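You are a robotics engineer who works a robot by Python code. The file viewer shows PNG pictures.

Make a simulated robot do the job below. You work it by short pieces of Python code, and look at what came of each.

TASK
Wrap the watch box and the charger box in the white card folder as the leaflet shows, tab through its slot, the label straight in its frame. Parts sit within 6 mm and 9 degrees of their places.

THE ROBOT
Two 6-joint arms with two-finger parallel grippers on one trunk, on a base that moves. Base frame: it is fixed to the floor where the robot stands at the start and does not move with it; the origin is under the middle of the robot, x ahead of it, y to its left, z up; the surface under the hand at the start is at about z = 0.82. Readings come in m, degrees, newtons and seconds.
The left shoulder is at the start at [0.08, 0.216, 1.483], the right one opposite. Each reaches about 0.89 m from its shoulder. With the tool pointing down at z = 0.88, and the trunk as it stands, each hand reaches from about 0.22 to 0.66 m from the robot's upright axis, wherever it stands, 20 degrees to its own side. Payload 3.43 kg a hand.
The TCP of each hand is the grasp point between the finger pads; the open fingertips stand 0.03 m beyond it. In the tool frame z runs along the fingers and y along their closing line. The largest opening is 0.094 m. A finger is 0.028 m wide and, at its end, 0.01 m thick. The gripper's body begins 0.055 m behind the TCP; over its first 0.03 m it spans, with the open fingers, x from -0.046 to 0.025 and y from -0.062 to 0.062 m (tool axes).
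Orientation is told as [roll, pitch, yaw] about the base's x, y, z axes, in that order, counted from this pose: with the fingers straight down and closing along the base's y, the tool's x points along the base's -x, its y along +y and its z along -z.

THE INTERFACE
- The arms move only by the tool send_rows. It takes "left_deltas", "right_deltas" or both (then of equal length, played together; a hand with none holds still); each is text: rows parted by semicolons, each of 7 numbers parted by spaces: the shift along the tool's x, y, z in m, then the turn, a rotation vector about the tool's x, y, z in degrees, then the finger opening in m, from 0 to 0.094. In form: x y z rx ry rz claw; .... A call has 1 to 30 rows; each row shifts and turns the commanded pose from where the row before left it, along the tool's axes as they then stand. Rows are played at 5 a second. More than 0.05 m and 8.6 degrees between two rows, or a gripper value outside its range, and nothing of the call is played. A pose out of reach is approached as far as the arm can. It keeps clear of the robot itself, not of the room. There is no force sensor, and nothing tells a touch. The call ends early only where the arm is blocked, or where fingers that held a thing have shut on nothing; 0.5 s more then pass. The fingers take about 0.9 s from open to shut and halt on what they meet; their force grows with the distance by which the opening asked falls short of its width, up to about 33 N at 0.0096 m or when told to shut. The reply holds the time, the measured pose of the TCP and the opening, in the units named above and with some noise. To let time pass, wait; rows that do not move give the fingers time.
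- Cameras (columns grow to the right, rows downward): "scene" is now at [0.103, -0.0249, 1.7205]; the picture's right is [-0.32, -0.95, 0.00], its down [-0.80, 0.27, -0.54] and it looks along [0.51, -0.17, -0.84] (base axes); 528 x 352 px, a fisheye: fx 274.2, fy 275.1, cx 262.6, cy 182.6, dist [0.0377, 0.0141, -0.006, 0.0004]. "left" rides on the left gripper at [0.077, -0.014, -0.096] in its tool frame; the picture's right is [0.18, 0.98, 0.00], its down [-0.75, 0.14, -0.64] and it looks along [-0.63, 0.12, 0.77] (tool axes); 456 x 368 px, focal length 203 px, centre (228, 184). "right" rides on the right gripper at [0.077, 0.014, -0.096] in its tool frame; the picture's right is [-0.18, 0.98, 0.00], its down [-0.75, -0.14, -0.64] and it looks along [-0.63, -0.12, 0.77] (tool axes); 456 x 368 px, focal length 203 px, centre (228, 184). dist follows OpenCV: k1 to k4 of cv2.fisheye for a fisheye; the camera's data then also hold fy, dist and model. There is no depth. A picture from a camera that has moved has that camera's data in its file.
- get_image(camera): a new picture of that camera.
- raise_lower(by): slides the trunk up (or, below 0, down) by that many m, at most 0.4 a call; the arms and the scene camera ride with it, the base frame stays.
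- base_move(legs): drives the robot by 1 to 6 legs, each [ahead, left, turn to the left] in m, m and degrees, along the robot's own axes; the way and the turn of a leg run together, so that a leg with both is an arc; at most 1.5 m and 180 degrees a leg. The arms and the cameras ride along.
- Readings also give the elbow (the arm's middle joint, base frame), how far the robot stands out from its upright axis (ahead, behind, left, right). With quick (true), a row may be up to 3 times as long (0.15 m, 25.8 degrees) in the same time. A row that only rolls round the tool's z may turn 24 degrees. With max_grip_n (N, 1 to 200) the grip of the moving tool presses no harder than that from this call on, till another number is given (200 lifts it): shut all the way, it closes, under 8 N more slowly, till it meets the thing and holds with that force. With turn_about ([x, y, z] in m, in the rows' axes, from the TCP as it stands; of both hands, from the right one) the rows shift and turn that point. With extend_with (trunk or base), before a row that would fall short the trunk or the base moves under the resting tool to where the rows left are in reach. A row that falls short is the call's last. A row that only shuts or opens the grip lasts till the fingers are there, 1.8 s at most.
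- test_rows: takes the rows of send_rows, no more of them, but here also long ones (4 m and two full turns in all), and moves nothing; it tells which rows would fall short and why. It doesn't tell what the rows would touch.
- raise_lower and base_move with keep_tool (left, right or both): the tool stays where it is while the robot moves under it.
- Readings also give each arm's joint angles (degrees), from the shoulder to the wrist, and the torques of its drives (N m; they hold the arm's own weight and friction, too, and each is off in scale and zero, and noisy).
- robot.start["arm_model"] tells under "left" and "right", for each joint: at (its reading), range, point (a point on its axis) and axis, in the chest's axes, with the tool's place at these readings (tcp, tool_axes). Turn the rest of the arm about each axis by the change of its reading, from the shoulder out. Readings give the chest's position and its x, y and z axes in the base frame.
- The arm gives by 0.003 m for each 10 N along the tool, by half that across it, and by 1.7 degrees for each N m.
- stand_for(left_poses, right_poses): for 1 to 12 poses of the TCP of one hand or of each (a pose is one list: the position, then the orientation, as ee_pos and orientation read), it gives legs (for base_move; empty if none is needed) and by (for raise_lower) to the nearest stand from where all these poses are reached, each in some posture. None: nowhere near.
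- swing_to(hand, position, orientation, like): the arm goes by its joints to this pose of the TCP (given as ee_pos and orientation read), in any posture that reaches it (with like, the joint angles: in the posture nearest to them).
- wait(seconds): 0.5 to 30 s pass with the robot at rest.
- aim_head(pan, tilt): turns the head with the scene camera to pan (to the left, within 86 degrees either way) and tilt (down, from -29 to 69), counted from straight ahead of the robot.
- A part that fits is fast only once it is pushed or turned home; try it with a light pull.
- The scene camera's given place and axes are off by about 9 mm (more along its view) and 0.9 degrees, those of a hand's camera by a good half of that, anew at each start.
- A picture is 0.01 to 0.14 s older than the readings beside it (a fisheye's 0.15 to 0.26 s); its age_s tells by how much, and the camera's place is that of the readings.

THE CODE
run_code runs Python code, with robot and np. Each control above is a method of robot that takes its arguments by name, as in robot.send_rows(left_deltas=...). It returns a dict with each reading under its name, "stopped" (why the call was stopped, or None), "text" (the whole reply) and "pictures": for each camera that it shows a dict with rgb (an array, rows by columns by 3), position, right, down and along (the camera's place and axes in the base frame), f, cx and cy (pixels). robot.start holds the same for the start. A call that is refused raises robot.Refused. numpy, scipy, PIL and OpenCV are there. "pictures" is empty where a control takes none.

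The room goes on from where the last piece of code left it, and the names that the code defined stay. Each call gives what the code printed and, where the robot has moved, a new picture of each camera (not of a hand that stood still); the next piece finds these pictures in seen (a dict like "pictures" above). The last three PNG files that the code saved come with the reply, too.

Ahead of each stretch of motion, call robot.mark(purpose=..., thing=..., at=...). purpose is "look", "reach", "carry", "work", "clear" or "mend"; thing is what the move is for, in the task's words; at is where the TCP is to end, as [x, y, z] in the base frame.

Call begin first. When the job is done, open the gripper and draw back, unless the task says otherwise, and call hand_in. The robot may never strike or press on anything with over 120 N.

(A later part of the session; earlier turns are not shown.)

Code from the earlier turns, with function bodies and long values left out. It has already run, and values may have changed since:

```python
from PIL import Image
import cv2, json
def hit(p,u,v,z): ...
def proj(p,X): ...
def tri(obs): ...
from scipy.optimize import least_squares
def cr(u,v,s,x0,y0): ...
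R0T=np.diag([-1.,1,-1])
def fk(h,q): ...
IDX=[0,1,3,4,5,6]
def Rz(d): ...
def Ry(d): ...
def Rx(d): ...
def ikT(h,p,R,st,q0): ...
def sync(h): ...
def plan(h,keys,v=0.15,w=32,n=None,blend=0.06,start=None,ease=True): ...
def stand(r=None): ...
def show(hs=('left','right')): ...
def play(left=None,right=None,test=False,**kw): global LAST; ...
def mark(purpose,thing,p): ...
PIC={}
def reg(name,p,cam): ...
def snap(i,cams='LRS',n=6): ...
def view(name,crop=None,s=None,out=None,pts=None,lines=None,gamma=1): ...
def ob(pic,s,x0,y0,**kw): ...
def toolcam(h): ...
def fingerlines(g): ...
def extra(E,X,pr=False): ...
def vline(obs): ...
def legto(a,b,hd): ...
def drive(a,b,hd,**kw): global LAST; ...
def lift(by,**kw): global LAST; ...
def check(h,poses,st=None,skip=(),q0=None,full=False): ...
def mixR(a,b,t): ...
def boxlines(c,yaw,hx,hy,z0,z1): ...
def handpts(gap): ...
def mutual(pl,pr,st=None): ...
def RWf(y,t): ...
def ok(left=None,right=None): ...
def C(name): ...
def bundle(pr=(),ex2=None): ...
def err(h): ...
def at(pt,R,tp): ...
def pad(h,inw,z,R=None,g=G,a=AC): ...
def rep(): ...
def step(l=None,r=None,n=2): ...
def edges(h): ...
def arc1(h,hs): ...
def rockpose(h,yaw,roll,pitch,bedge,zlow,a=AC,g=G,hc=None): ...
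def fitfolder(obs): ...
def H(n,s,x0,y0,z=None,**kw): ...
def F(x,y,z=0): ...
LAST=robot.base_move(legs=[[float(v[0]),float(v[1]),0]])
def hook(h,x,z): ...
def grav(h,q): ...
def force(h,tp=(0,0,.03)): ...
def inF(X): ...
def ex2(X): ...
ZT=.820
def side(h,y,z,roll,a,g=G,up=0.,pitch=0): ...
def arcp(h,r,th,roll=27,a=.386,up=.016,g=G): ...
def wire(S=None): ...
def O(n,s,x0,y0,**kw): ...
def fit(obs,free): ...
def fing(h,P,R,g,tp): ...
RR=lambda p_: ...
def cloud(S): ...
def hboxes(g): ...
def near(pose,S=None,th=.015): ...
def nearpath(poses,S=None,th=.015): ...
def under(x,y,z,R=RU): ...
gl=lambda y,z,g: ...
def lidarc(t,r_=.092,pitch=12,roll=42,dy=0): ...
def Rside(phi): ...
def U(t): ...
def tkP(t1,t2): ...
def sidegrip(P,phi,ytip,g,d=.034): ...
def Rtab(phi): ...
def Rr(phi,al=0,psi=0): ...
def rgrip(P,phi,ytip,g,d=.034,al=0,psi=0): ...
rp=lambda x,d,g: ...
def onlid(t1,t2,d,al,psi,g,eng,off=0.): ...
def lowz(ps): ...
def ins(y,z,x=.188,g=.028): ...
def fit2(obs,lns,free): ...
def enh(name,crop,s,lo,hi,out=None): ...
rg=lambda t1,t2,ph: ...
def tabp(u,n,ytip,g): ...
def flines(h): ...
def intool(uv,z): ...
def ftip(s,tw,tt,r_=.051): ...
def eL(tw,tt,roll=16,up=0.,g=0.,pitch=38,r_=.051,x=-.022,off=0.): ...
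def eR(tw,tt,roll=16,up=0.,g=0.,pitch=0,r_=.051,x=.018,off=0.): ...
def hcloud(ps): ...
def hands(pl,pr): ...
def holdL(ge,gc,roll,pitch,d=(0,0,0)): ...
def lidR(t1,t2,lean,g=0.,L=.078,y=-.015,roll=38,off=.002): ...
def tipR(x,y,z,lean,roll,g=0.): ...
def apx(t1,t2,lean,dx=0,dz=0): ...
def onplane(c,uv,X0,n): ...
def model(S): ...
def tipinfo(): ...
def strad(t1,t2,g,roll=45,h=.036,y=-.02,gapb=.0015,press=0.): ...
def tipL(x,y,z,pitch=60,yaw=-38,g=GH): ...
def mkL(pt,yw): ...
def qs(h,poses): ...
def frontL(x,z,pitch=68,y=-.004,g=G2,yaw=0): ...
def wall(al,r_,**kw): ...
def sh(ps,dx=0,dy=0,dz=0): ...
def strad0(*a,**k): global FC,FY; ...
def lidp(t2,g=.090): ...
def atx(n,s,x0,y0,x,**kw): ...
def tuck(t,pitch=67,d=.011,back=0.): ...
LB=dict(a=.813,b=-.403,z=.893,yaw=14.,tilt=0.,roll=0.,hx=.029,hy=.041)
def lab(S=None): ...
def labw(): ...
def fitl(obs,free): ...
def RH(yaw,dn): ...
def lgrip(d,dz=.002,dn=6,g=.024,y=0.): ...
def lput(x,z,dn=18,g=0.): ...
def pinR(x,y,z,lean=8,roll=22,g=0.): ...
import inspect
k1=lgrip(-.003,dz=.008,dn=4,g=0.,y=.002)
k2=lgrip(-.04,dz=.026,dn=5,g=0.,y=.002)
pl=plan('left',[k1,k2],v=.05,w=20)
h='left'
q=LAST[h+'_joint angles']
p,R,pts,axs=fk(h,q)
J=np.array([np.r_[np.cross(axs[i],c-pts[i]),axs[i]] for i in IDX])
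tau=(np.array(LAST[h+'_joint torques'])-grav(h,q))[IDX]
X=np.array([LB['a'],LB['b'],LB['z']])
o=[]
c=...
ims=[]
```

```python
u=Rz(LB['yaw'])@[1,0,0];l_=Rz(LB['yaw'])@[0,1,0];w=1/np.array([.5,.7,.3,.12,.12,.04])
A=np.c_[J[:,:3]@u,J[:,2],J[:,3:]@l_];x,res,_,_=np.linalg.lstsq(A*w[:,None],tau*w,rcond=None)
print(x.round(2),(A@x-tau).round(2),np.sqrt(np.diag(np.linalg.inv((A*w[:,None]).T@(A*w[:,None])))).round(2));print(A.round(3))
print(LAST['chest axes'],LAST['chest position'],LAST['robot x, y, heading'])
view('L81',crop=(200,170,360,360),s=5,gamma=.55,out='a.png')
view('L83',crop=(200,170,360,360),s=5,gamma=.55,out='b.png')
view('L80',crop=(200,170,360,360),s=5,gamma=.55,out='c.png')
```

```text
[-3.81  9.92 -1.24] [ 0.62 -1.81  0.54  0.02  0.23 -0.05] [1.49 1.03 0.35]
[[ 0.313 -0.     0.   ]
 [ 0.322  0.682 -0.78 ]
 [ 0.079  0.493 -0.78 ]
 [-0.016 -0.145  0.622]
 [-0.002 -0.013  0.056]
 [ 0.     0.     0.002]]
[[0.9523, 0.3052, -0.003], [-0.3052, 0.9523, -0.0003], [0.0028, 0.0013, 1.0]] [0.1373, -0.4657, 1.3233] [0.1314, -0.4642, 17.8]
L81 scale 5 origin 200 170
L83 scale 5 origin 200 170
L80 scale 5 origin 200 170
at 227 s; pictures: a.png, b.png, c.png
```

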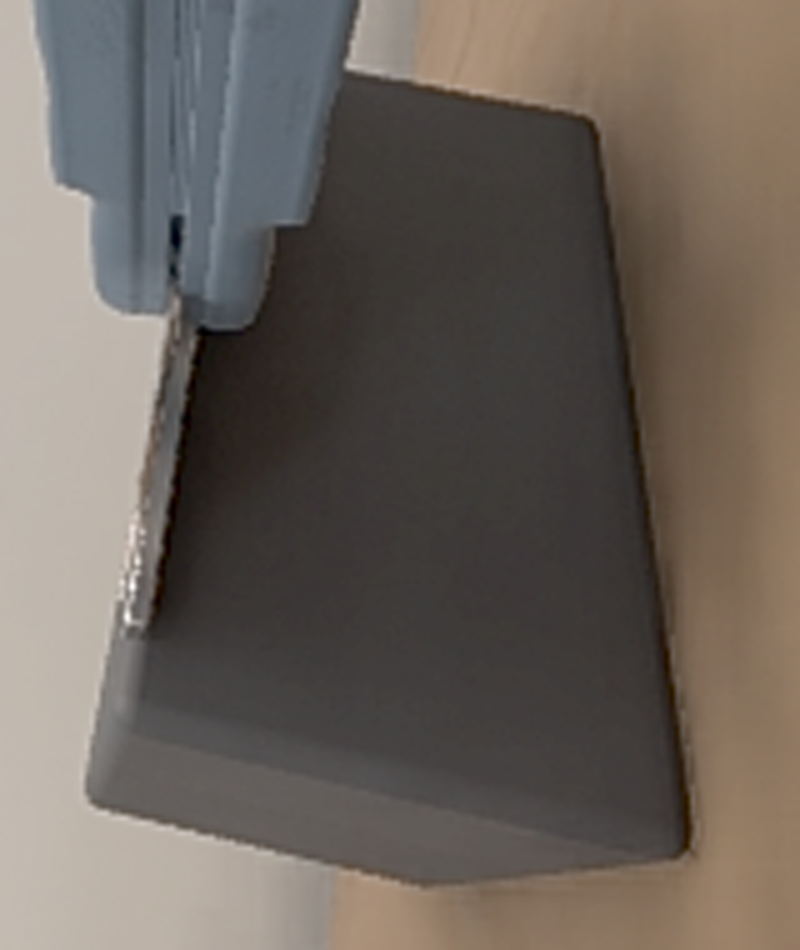

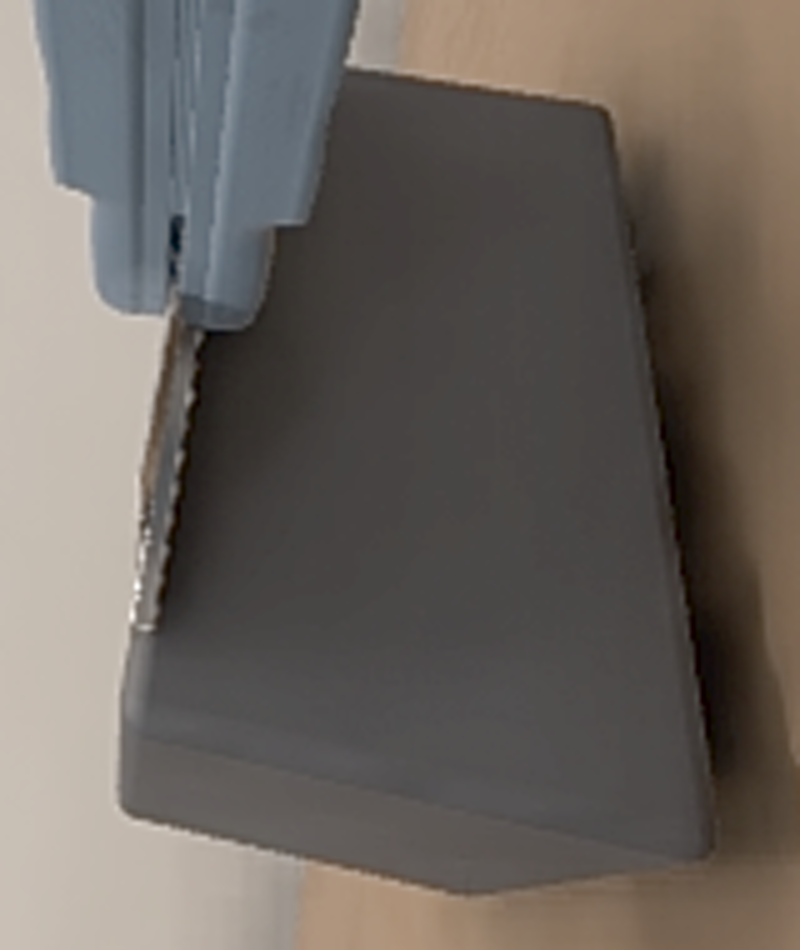

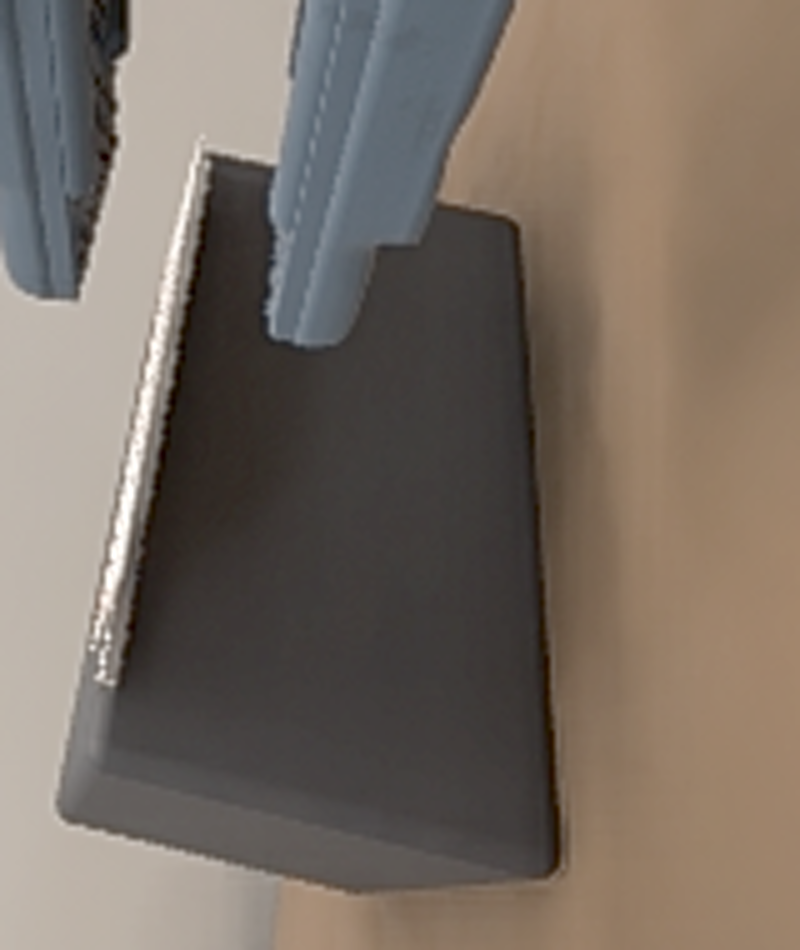

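```python
def blk(S):
    Rm=Rz(S[2])@Ry(S[7])@Rx(S[8]);c=np.array([S[0],S[1],ZT+S[6]])
    return {t+l+f:c+Rm@[(S[3] if f=='B' else 0),(1 if l=='L' else -1)*S[4]/2,S[5] if t=='t' else 0] for t in 'tb' for l in 'LR' for f in 'FB'}
def blkw(S):
    P=blk(S);return [[P[k] for k in s.split()] for s in('tLF tRF tRB tLB tLF bLF bRF bRB bLB bLF','tRF bRF','tLB bLB','tRB bRB')]
ob0=O('L81',5,200,170,tLF=(122,730),bLF=(695,855),bRF=(597,117),tLB=(82,805),bLB=(425,888))+O('L80',5,200,170,tLF=(97,778),bLF=(562,875),bRF=(518,217),tLB=(53,820),bLB=(358,893),tRF=(203,152))+O('S80',12,130,100,tLB=(120,262),tRB=(452,112),tRF=(578,300),tLF=(226,472),bLF=(293,628),bRF=(628,460))
ob1=O('L83',5,200,170,tLF=(135,735),bLF=(715,858),bRF=(610,103),tLB=(115,818),bLB=(470,898))+O('S82',12,130,100,tLB=(150,362),tRB=(495,189),tRF=(630,382),tLF=(260,562),bLF=(338,725),bRF=(688,545))
def fitb(obs,S0,idx):
    S0=np.array(S0,float);cs={o[0]:C(o[0]) for o in obs}
    def f(x):
        S=S0.copy();S[idx]=x;P=blk(S);return np.concatenate([proj(cs[n],P[k])[0]-uv for n,k,uv in obs])
    r=least_squares(f,S0[idx],loss='soft_l1',x_scale=np.array([.01,.01,10,.01,.01,.01,.01,10,10])[idx]);S=S0.copy();S[idx]=r.x;print(S.round(4),np.linalg.norm(r.fun.reshape(-1,2),axis=1).round(1));return S
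B0=fitb(ob0,[.815,-.4,14,.11,.105,.072,0,0,0],[0,1,2,3,4,5,6]);B1=fitb(ob1,B0,[0,1,2,6,7,8])
print({k:v.round(4) for k,v in blk(B1).items()})
print('tip to face before',(blk(B0)['tLF']-np.array([0.7943,-0.4063,0.8968]))@(Rz(B0[2])@[1,0,0]))
print('lip',tri([(C('L80'),*cr(110,688,5,200,170)),(C('L81'),*cr(135,635,5,200,170))]))
view('R3',crop=(140,180,250,290),s=8,lines=blkw(B0)+labw(),out='a.png')
```

```text
[ 0.8184 -0.4007 14.9921  0.1108  0.1182  0.0713  0.0015  0.      0.    ] [1.6 0.5 1.1 1.9 1.4 1.9 2.6 0.7 1.  0.9 0.1 1.6 1.4 0.5 1.3 1.  0.5]
[ 0.7641 -0.4133 15.333   0.1108  0.1182  0.0713  0.0121  4.9831 -0.1746] [1.2 1.6 0.7 1.1 0.5 1.1 0.7 1.  1.  1.  0.6]
{'tLF': array([ 0.7544, -0.3545,  0.903 ]), 'tLB': array([ 0.8608, -0.3253,  0.8934]), 'tRF': array([ 0.7857, -0.4684,  0.9034]), 'tRB': array([ 0.8921, -0.4392,  0.8938]), 'bLF': array([ 0.7485, -0.3563,  0.8319]), 'bLB': array([ 0.8549, -0.3271,  0.8223]), 'bRF': array([ 0.7798, -0.4703,  0.8323]), 'bRB': array([ 0.8862, -0.4411,  0.8227])}
tip to face before 0.024754795522441524
lip (array([ 0.8261, -0.3524,  0.8918]), [array([-1.1,  0.2]), array([ 1.3, -0.3])])
R3 scale 8 origin 140 180
at 227 s; pictures: a.png
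```

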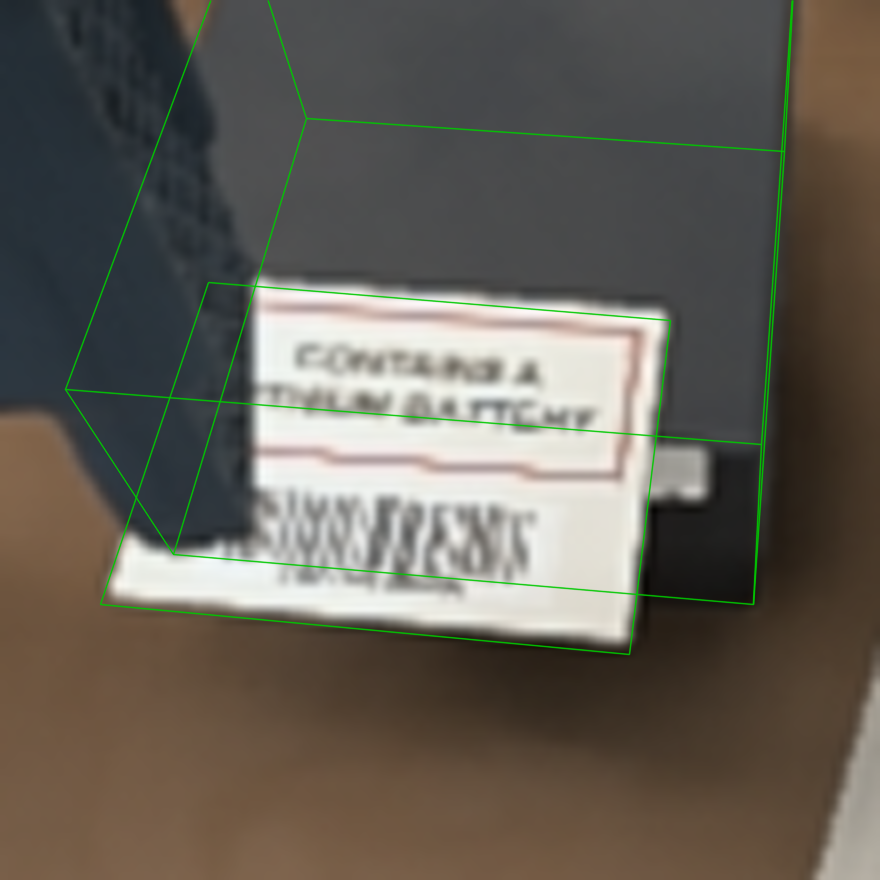

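```python
ref=PIC['L83']['rgb'].astype(float)
def blue(a): a=a.astype(float);return (a[...,2]>a[...,0]*1.15)[145:240,190:300]
sc=sorted((float((blue(PIC[n]['rgb'])!=blue(ref)).mean()),n) for n in PIC if n[0]=='L');print(sc[:12])
ims=[]
for n in ['L81','L83']+[n for _,n in sc if n not in('L81','L82','L83')][:2]:
    im=cv2.resize((255*(PIC[n]['rgb'][135:255,195:285]/255.)**.55).astype(np.uint8),None,fx=5,fy=5,interpolation=cv2.INTER_CUBIC);cv2.putText(im,n,(5,20),0,.7,(0,255,0),1);ims.append(im)
Image.fromarray(np.vstack([np.hstack(ims[:2]),np.hstack(ims[2:])])).save('a.png')
```

```text
[(0.0, 'L83'), (0.002583732057416268, 'L82'), (0.004593301435406699, 'L81'), (0.05100478468899521, 'L43'), (0.0523444976076555, 'L44'), (0.05272727272727273, 'L59'), (0.0538755980861244, 'L61'), (0.05626794258373206, 'L60'), (0.11148325358851674, 'L42'), (0.12334928229665072, 'L57'), (0.13377990430622008, 'L62'), (0.34535885167464114, 'L28')]
at 227 s; pictures: a.png
```

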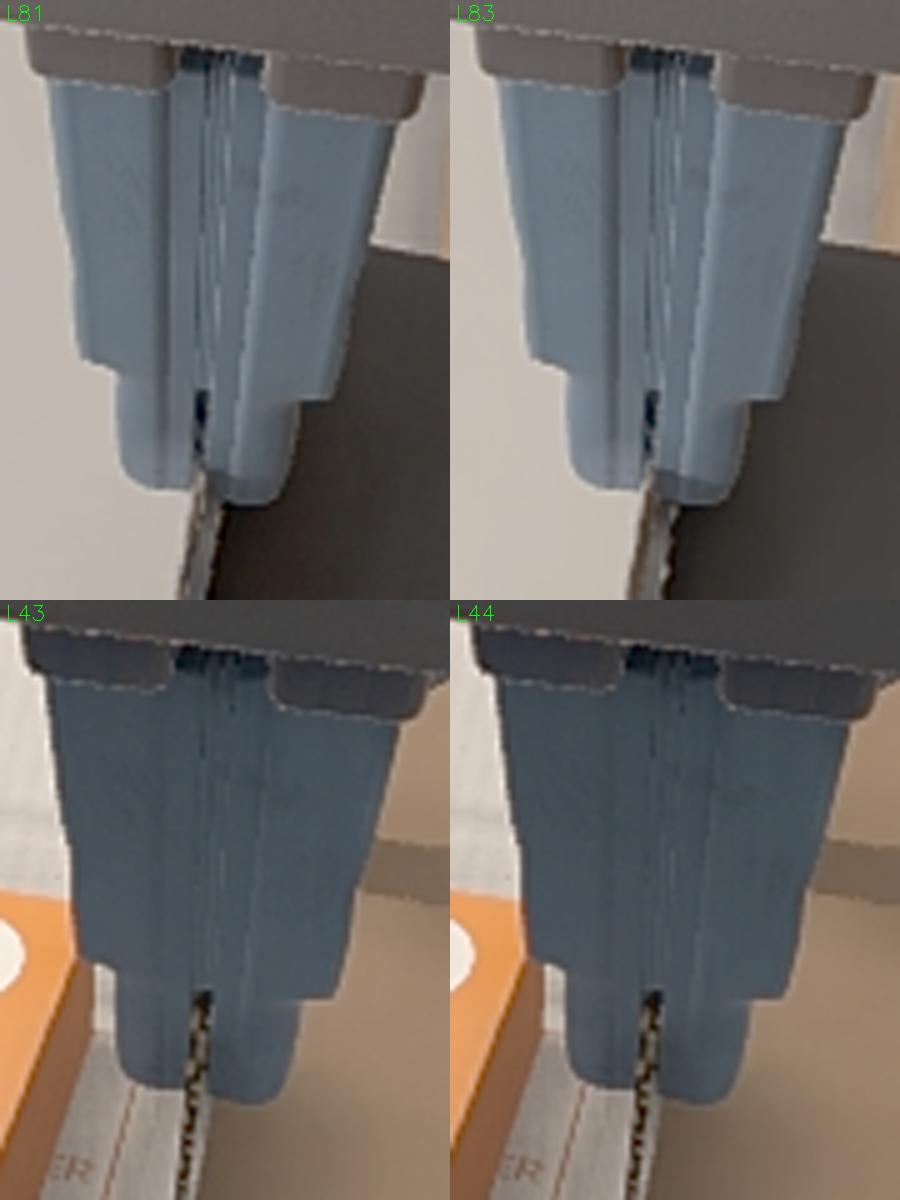

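```python
snap(83,'R',12)
a=cv2.resize((255*(PIC['R83']['rgb'][170:250,210:280]/255.)**.6).astype(np.uint8),None,fx=9,fy=9,interpolation=cv2.INTER_CUBIC)
b=cv2.resize((255*(PIC['L83']['rgb'][170:250,205:275]/255.)**.6).astype(np.uint8),None,fx=9,fy=9,interpolation=cv2.INTER_CUBIC)
Image.fromarray(np.hstack([a,b])).save('a.png')
view('R83',s=2,out='b.png')
print(LAST['text'])
```

```text
R83 scale 2 origin 0 0
time: 226.6
left_ee_pos: [0.8139, -0.1823, 0.9106]
left_orientation: [83.5, -0.1, -57.7]
left_finger_gap: 0.0001
left_joint angles: [-24.2, 25.3, 0.0, 57.7, -88.5, -38.4, 3.3]
left_joint torques: [-1.21, 26.82, 0.78, 12.39, -2.72, -0.42, -0.01]
left_elbow: [0.3319, -0.2582, 1.0107]
right_ee_pos: [0.6347, -0.4202, 0.9336]
right_orientation: [9.4, 31.6, -71.7]
right_finger_gap: 0.0002
right_joint angles: [-0.1, 8.3, 0.0, 113.6, 33.0, -107.8, 106.5]
right_joint torques: [-0.24, 10.8, -0.05, 6.53, 0.54, 0.46, -0.07]
right_elbow: [0.3613, -0.6183, 0.9686]
left joints allow a turn about the tool's z of: [170.0, -170.0]
trunk travel left (down, up): [-0.654, 0.186]
robot x, y, heading: [0.1314, -0.4642, 17.8]
stands out: [0.769, 0.405, 0.368, 0.361]
chest position: [0.1373, -0.4657, 1.3233]
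chest axes: [[0.9523, 0.3052, -0.003], [-0.3052, 0.9523, -0.0003], [0.0028, 0.0013, 1.0]]
head pan, tilt: [-18.8, 57.2]
at 227 s; pictures: a.png, b.png
```

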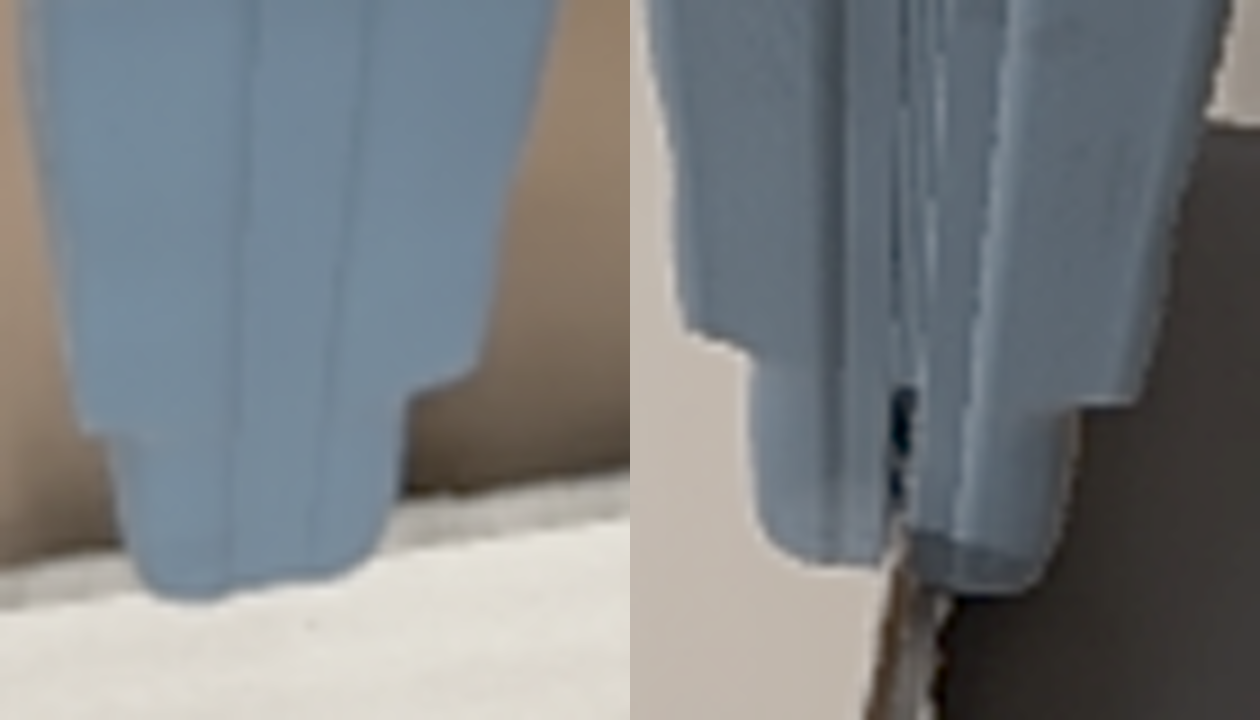

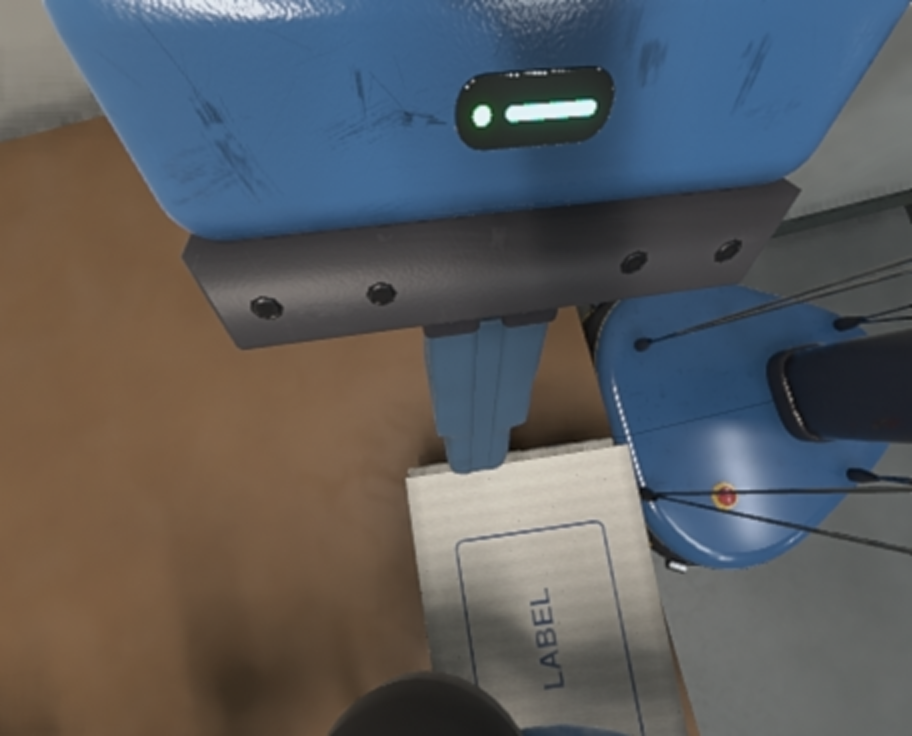

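```python
k1=lgrip(-.034,dz=.004,dn=4,g=0.,y=.002);k2=lgrip(.010,dz=.0005,dn=1,g=0.,y=.002)
pl=plan('left',[k1,k2],v=.04,w=20,blend=.08)
check('left',pl,full=True);ok(pl)
print(sorted({(round(float(PIC[n]['position'][0]),3),round(float(PIC[n]['position'][1]),2),round(float(PIC[n]['position'][2]),2)) for n in PIC if n[0]=='S'})[-8:],PIC['S80']['position'])
def D(x,y,z,S=None):
    S=B0 if S is None else S;return np.array([S[0],S[1],.8928])+Rz(S[2])@[x,y,z]
def holdR(x,y,z,yaw=35,dn=35,S=None):
    R=Rz(yaw)@Ry(-90+dn)@Rz(180)@R0T;return (at(D(x,y,z,S),R,[-.013,0,.029]),R,0.)
for yaw,dn in((35,35),(20,25),(45,25),(60,30)):
    ps=holdR(.045,-.025,0,yaw,dn);print(ps[1][:,0].round(2))
    for s_ in ([.03,-.485,0,1.32],[.07,-.485,0,1.32],[.07,-.485,0,1.26],[.05,-.485,10,1.32],[.1,-.485,0,1.32]):
        q,e,m,pts=ikT('right',ps[0],ps[1],s_,np.array([20,35,0,40,40,-30,0.]));print(yaw,dn,s_,q.round(0),round(e,4))
```

```text
[ 0.716 -0.426  0.92 ] [-25.  25.   0.  59. -90. -39.   4.] 0.0 {'label': 0.043, 'box': 0.026}
[ 0.718 -0.426  0.914] [-24.  25.   0.  56. -93. -39.   7.] 0.0 {'table': 0.043, 'label': 0.039, 'box': 0.019}
[ 0.72  -0.425  0.906] [-24.  26.   0.  53. -96. -39.  11.] 0.0 {'table': 0.035, 'label': 0.036, 'box': 0.01}
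[ 0.724 -0.424  0.901] [-24.  28.   0.  50. -99. -39.  15.] 0.0 {'table': 0.029, 'label': 0.032, 'box': 0.003}
[ 0.731 -0.422  0.899] [ -23.   29.    0.   46. -103.  -39.   19.] 0.0 {'table': 0.027, 'label': 0.024, 'box': 0.0}
[ 0.739 -0.42   0.898] [ -23.   31.    0.   42. -106.  -39.   23.] 0.0 {'table': 0.025, 'label': 0.016, 'box': -0.001}
[ 0.747 -0.418  0.898] [ -22.   34.    0.   38. -110.  -40.   27.] 0.0 {'block': 0.044, 'table': 0.024, 'label': 0.008, 'box': -0.0}
[ 0.754 -0.416  0.897] [ -22.   36.    0.   32. -114.  -41.   32.] 0.0 {'block': 0.036, 'table': 0.022, 'label': 0.0, 'box': 0.001}
[ 0.761 -0.414  0.896] [ -21.   40.    0.   25. -119.  -42.   37.] 0.0001 {'block': 0.029, 'table': 0.02, 'label': 0.001, 'box': 0.004}
[ 0.764 -0.414  0.896] [ -21.   42.    0.   20. -122.  -44.   41.] 0.0001 {'block': 0.026, 'table': 0.02, 'label': 0.001, 'box': 0.005}
left end q [ -21.   42.    0.   20. -122.  -44.   41.] margin 17.7 ikerr 0.0001 dq 7 {'leaflet': 0.051, 'block': 0.026, 'table': 0.02, 'label': 0.0, 'box': -0.001}
every row is in reach
[(0.287, -0.4, 1.72), (0.291, -0.41, 1.5), (0.292, -0.41, 1.72), (0.32, -0.5, 1.68), (0.321, -0.5, 1.68), (0.334, -0.4, 1.68), (0.335, -0.4, 1.68), (0.336, -0.4, 1.68)] [ 0.0856 -0.51    1.5616]
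[0.47 0.33 0.82]
35 35 [0.03, -0.485, 0, 1.32] [-17.  62.   0.   8.  38. -21. 134.] 0.0228
35 35 [0.07, -0.485, 0, 1.32] [-18.  44.   0.  43.  24. -36. 150.] 0.0001
35 35 [0.07, -0.485, 0, 1.26] [-18.  44.   0.  56.  19. -47. 156.] 0.0001
35 35 [0.05, -0.485, 10, 1.32] [ -7.  39.   0.  53.  23. -41. 151.] 0.0
35 35 [0.1, -0.485, 0, 1.32] [-19.  37.   0.  57.  20. -42. 155.] 0.0001
[0.4  0.14 0.91]
20 25 [0.03, -0.485, 0, 1.32] [-21.  53.   0.  20.  -7.  -8. 187.] 0.0
20 25 [0.07, -0.485, 0, 1.32] [-22.  38.   0.  49.  -6. -22. 187.] 0.0
20 25 [0.07, -0.485, 0, 1.26] [-22.  37.   0.  61.  -4. -34. 184.] 0.0
20 25 [0.05, -0.485, 10, 1.32] [-11.  33.   0.  58.  -3. -26. 183.] 0.0
20 25 [0.1, -0.485, 0, 1.32] [-24.  32.   0.  60.  -7. -27. 188.] 0.0
[0.3  0.3  0.91]
45 25 [0.03, -0.485, 0, 1.32] [-13.  55.   0.  17.  64. -28. 103.] 0.0291
45 25 [0.07, -0.485, 0, 1.32] [-14.  45.   0.  36.  58. -34. 113.] 0.0
45 25 [0.07, -0.485, 0, 1.26] [-14.  42.   0.  52.  44. -42. 130.] 0.0001
45 25 [0.05, -0.485, 10, 1.32] [ -3.  39.   0.  48.  52. -38. 119.] 0.0
45 25 [0.1, -0.485, 0, 1.32] [-15.  36.   0.  52.  49. -37. 124.] 0.0001
[0.25 0.43 0.87]
60 30 [0.03, -0.485, 0, 1.32] [-10.  66.   0.   0.  64. -40.  92.] 0.0507
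60 30 [0.07, -0.485, 0, 1.32] [-11.  56.   0.  18.  61. -46.  98.] 0.0189
60 30 [0.07, -0.485, 0, 1.26] [-11.  55.   0.  31.  55. -53. 109.] 0.0
60 30 [0.05, -0.485, 10, 1.32] [  1.  54.   0.  22.  63. -49.  97.] 0.0
60 30 [0.1, -0.485, 0, 1.32] [-11.  48.   0.  34.  58. -50. 105.] 0.0
at 227 s; pictures: scene
```

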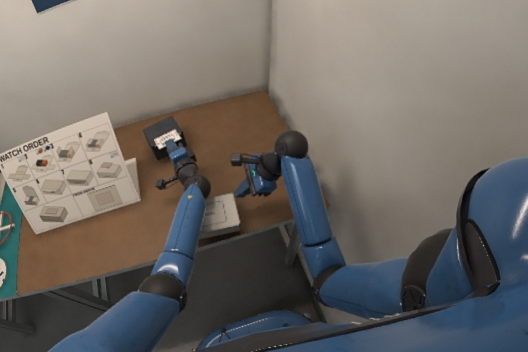

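```python
k1=lgrip(-.030,dz=.013,dn=5,g=0.,y=.002);k2=lgrip(.006,dz=.008,dn=3.5,g=0.,y=.002);k3=lgrip(.012,dz=.001,dn=1.5,g=0.,y=.002)
pl=plan('left',[k1,k2,k3],v=.035,w=20,blend=.06)
check('left',pl)
if ok(pl):
    mark('mend','label dispenser',k3[0])
    play(pl);rep();snap(84,'LSR',8)
    view('L84',crop=(200,170,360,360),s=5,gamma=.55,lines=blkw(B0),out='a.png'); view('S84',crop=(130,100,210,180),s=12,lines=labw()+blkw(B0),out='c.png')
```

```text
left end q [ -21.   42.    0.   20. -121.  -43.   40.] margin 18.5 ikerr 0.0001 dq 8 {'leaflet': 0.05, 'block': 0.024, 'table': 0.021, 'label': -0.001, 'box': 0.009}
every row is in reach
left T [ 0.7625 -0.4167  0.8964] [ 88.6  -0.1 -75.6] gap 0.0001 err mm [-3.2 -3.6  0.1] deg 0.2 q [-21.4, 46.8, 0.0, 11.0, -124.9, -45.7, 46.2] tau [5.15, 25.18, 0.66, 6.44, -0.21, -0.45, 0.03]
stand [-0.019 -0.486 -0.123  1.322] t 229.2 stopped None
left pad [ 0.7916 -0.4093  0.8957] push [10.5  3.6 -2.9]
right pad [ 0.4782 -0.58    0.9108] push [-0.2 -0.7  1.5]
L84 scale 5 origin 200 170
S84 scale 12 origin 130 100
at 229 s; pictures: scene, right, left, a.png, c.png
```

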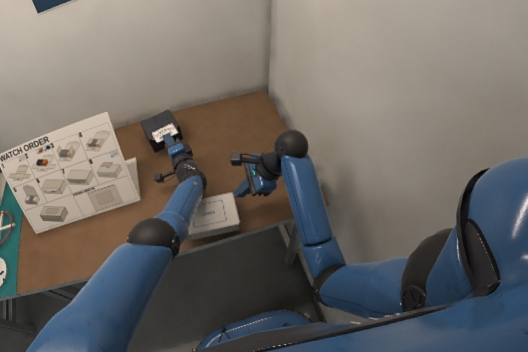

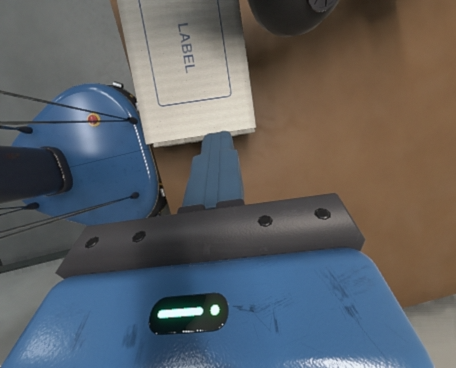

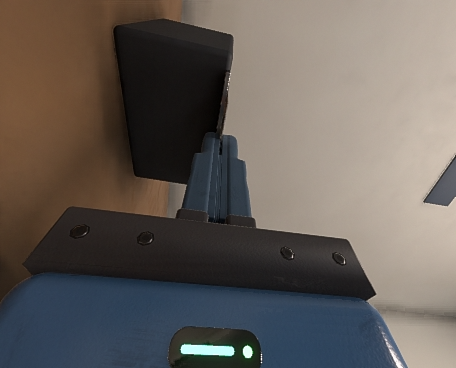

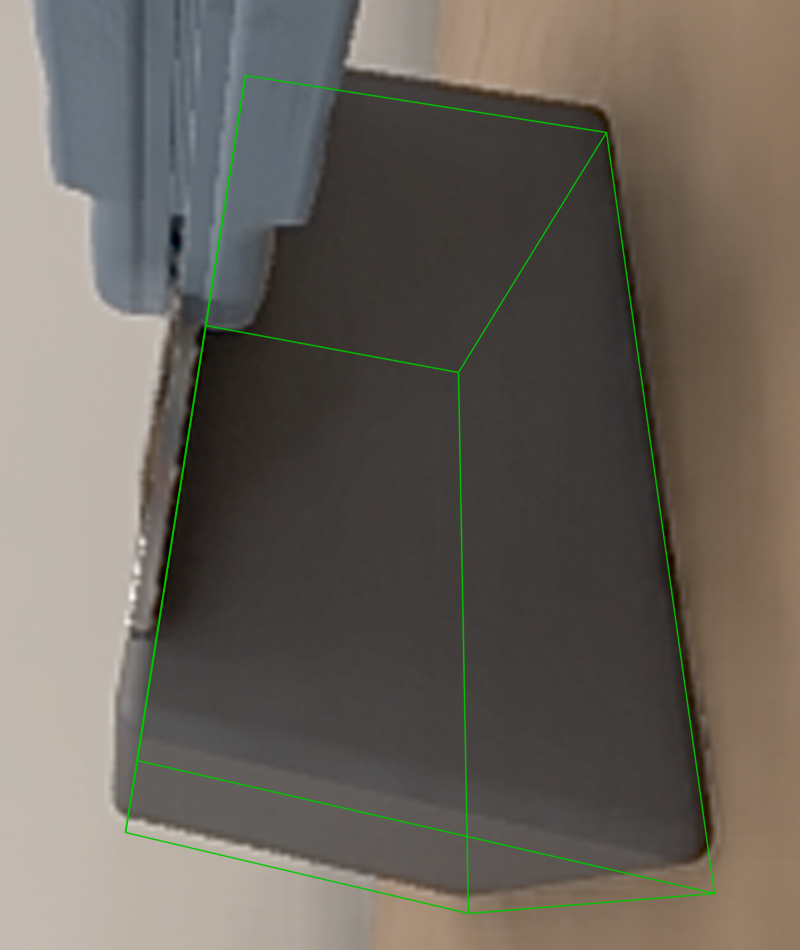

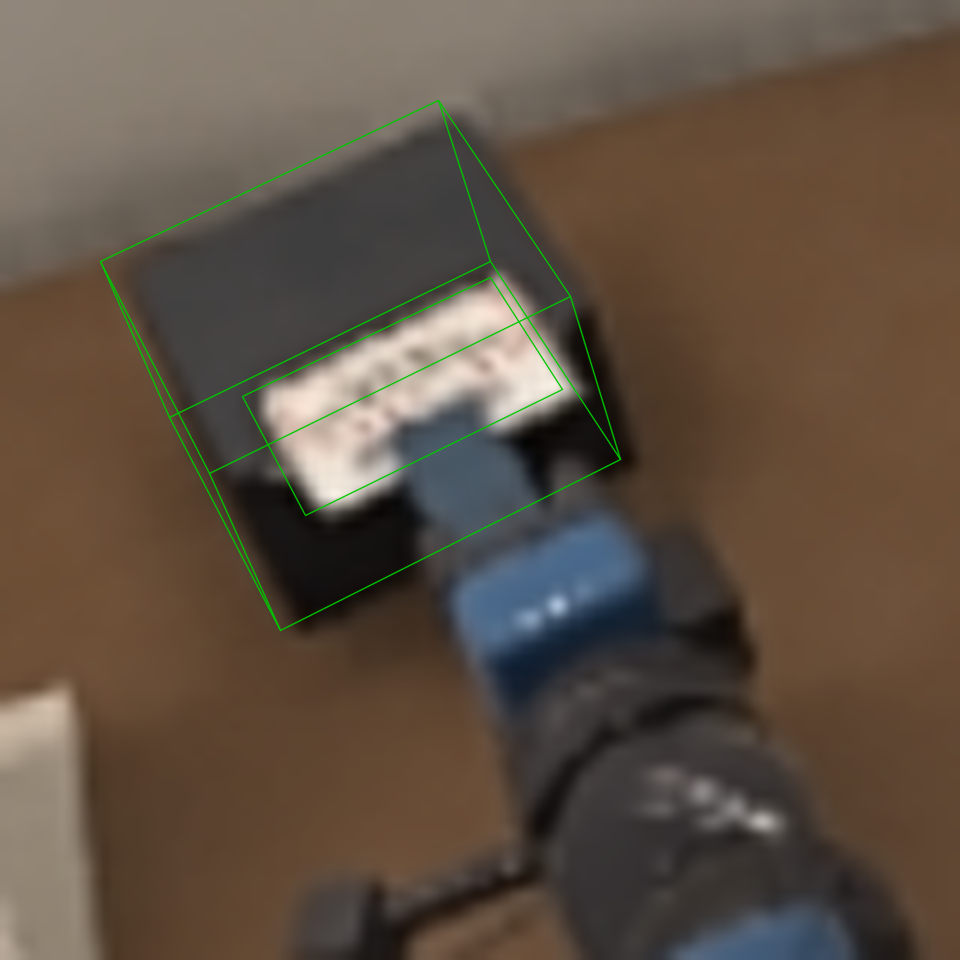

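```python
k=lgrip(-.005,dz=.0012,dn=1,g=0.,y=0.)
pl=plan('left',[k],v=.02,w=20);check('left',pl)
mark('carry','label',lput(-.02,.062)[0])
play(pl);rep();snap(85,'LS',8)
view('L85',crop=(200,170,360,360),s=5,gamma=.55,lines=blkw(B0),out='a.png'); view('S85',crop=(130,100,210,180),s=12,lines=labw()+blkw(B0),out='c.png')
```

```text
left end q [ -22.   53.    0.   -4. -130.  -52.   54.] margin -5.5 ikerr 0.0017 dq 6 {'leaflet': 0.051, 'block': 0.026, 'table': 0.021, 'label': 0.0, 'box': -0.003}
left T [ 0.7549 -0.4184  0.8964] [ 88.1  -0.2 -75.9] gap 0.0001 err mm [5.1 1.  0.2] deg 1.0 q [-22.0, 36.9, 0.0, 31.9, -114.0, -40.3, 31.7] tau [-3.89, 17.29, 0.64, 6.18, -0.84, -1.13, -0.12]
stand [-0.014 -0.485 -0.099  1.322] t 230.6 stopped None
left pad [ 0.784  -0.4111  0.8955] push [-17.6  -3.1   3.4]
right pad [ 0.4805 -0.5776  0.9087] push [-0.3 -0.7  1.8]
L85 scale 5 origin 200 170
S85 scale 12 origin 130 100
at 231 s; pictures: scene, left, a.png, c.png
```

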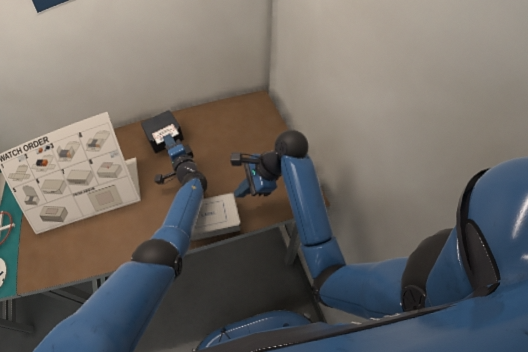

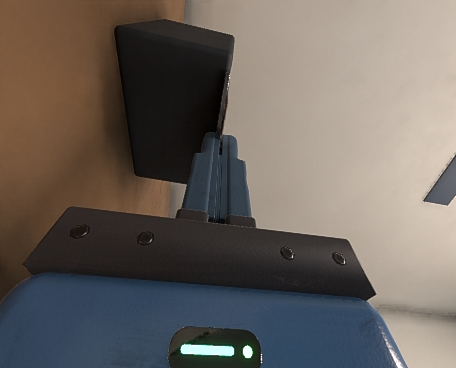

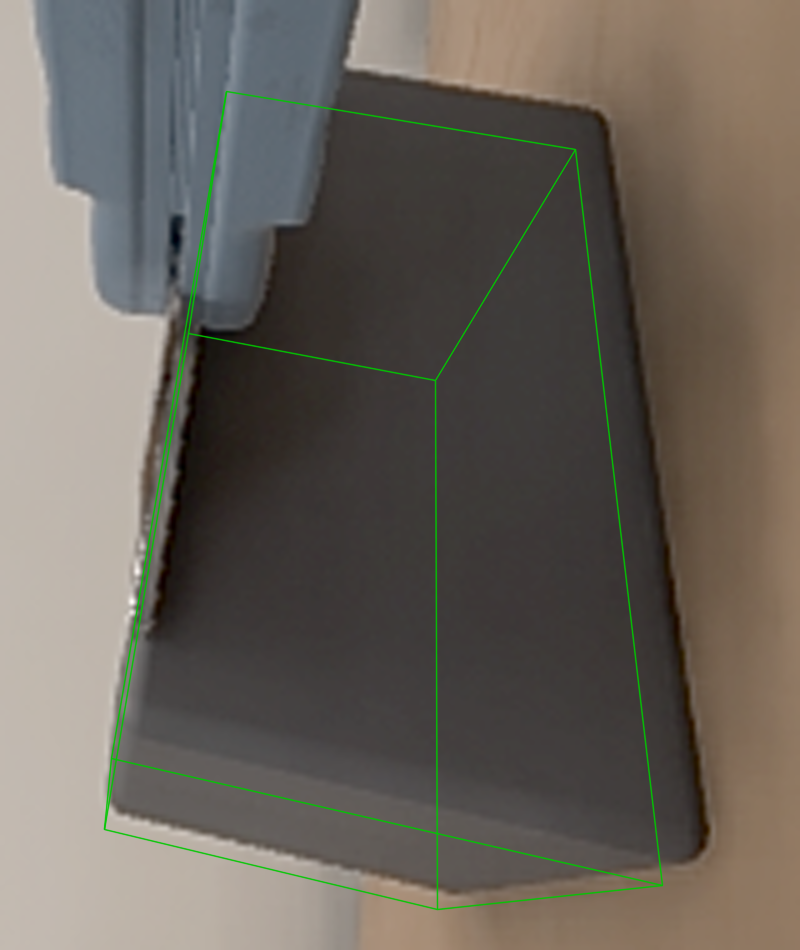

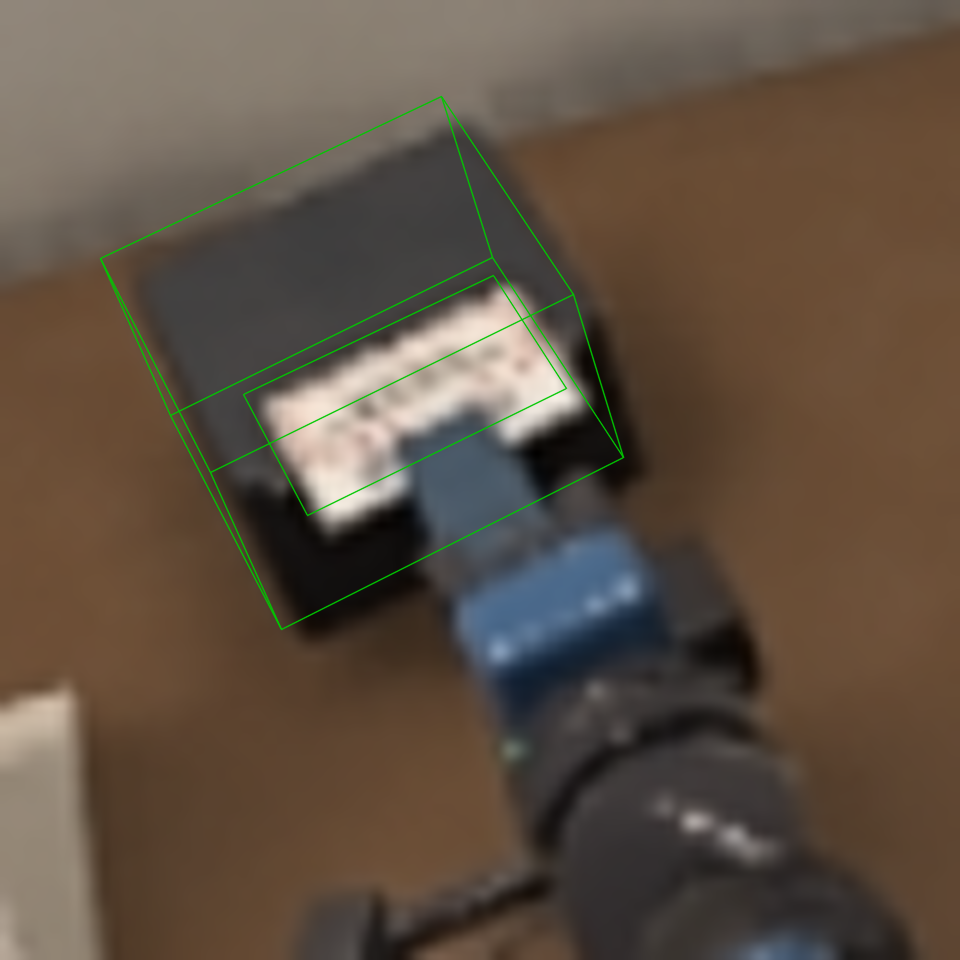

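```python
snap(85,'L',20)
ims=[]
for n in ['L81','L83','L84','L85']:
    a=PIC[n]['rgb'][205:305,218:246].astype(float);a=np.clip(a/150,0,1)**.7*255
    im=cv2.resize(a.astype(np.uint8),None,fx=11,fy=11,interpolation=cv2.INTER_NEAREST);cv2.putText(im,n,(5,20),0,.7,(0,255,0),1);ims.append(im)
Image.fromarray(np.hstack(ims)).save('a.png')
view('R49',crop=(325,290,385,368),s=12,out='b.png',gamma=.8)
view('R50',crop=(0,270,100,368),s=10,out='c.png',gamma=.8)
```

```text
R49 scale 12 origin 325 290
R50 scale 10 origin 0 270
at 231 s; pictures: a.png, b.png, c.png
```

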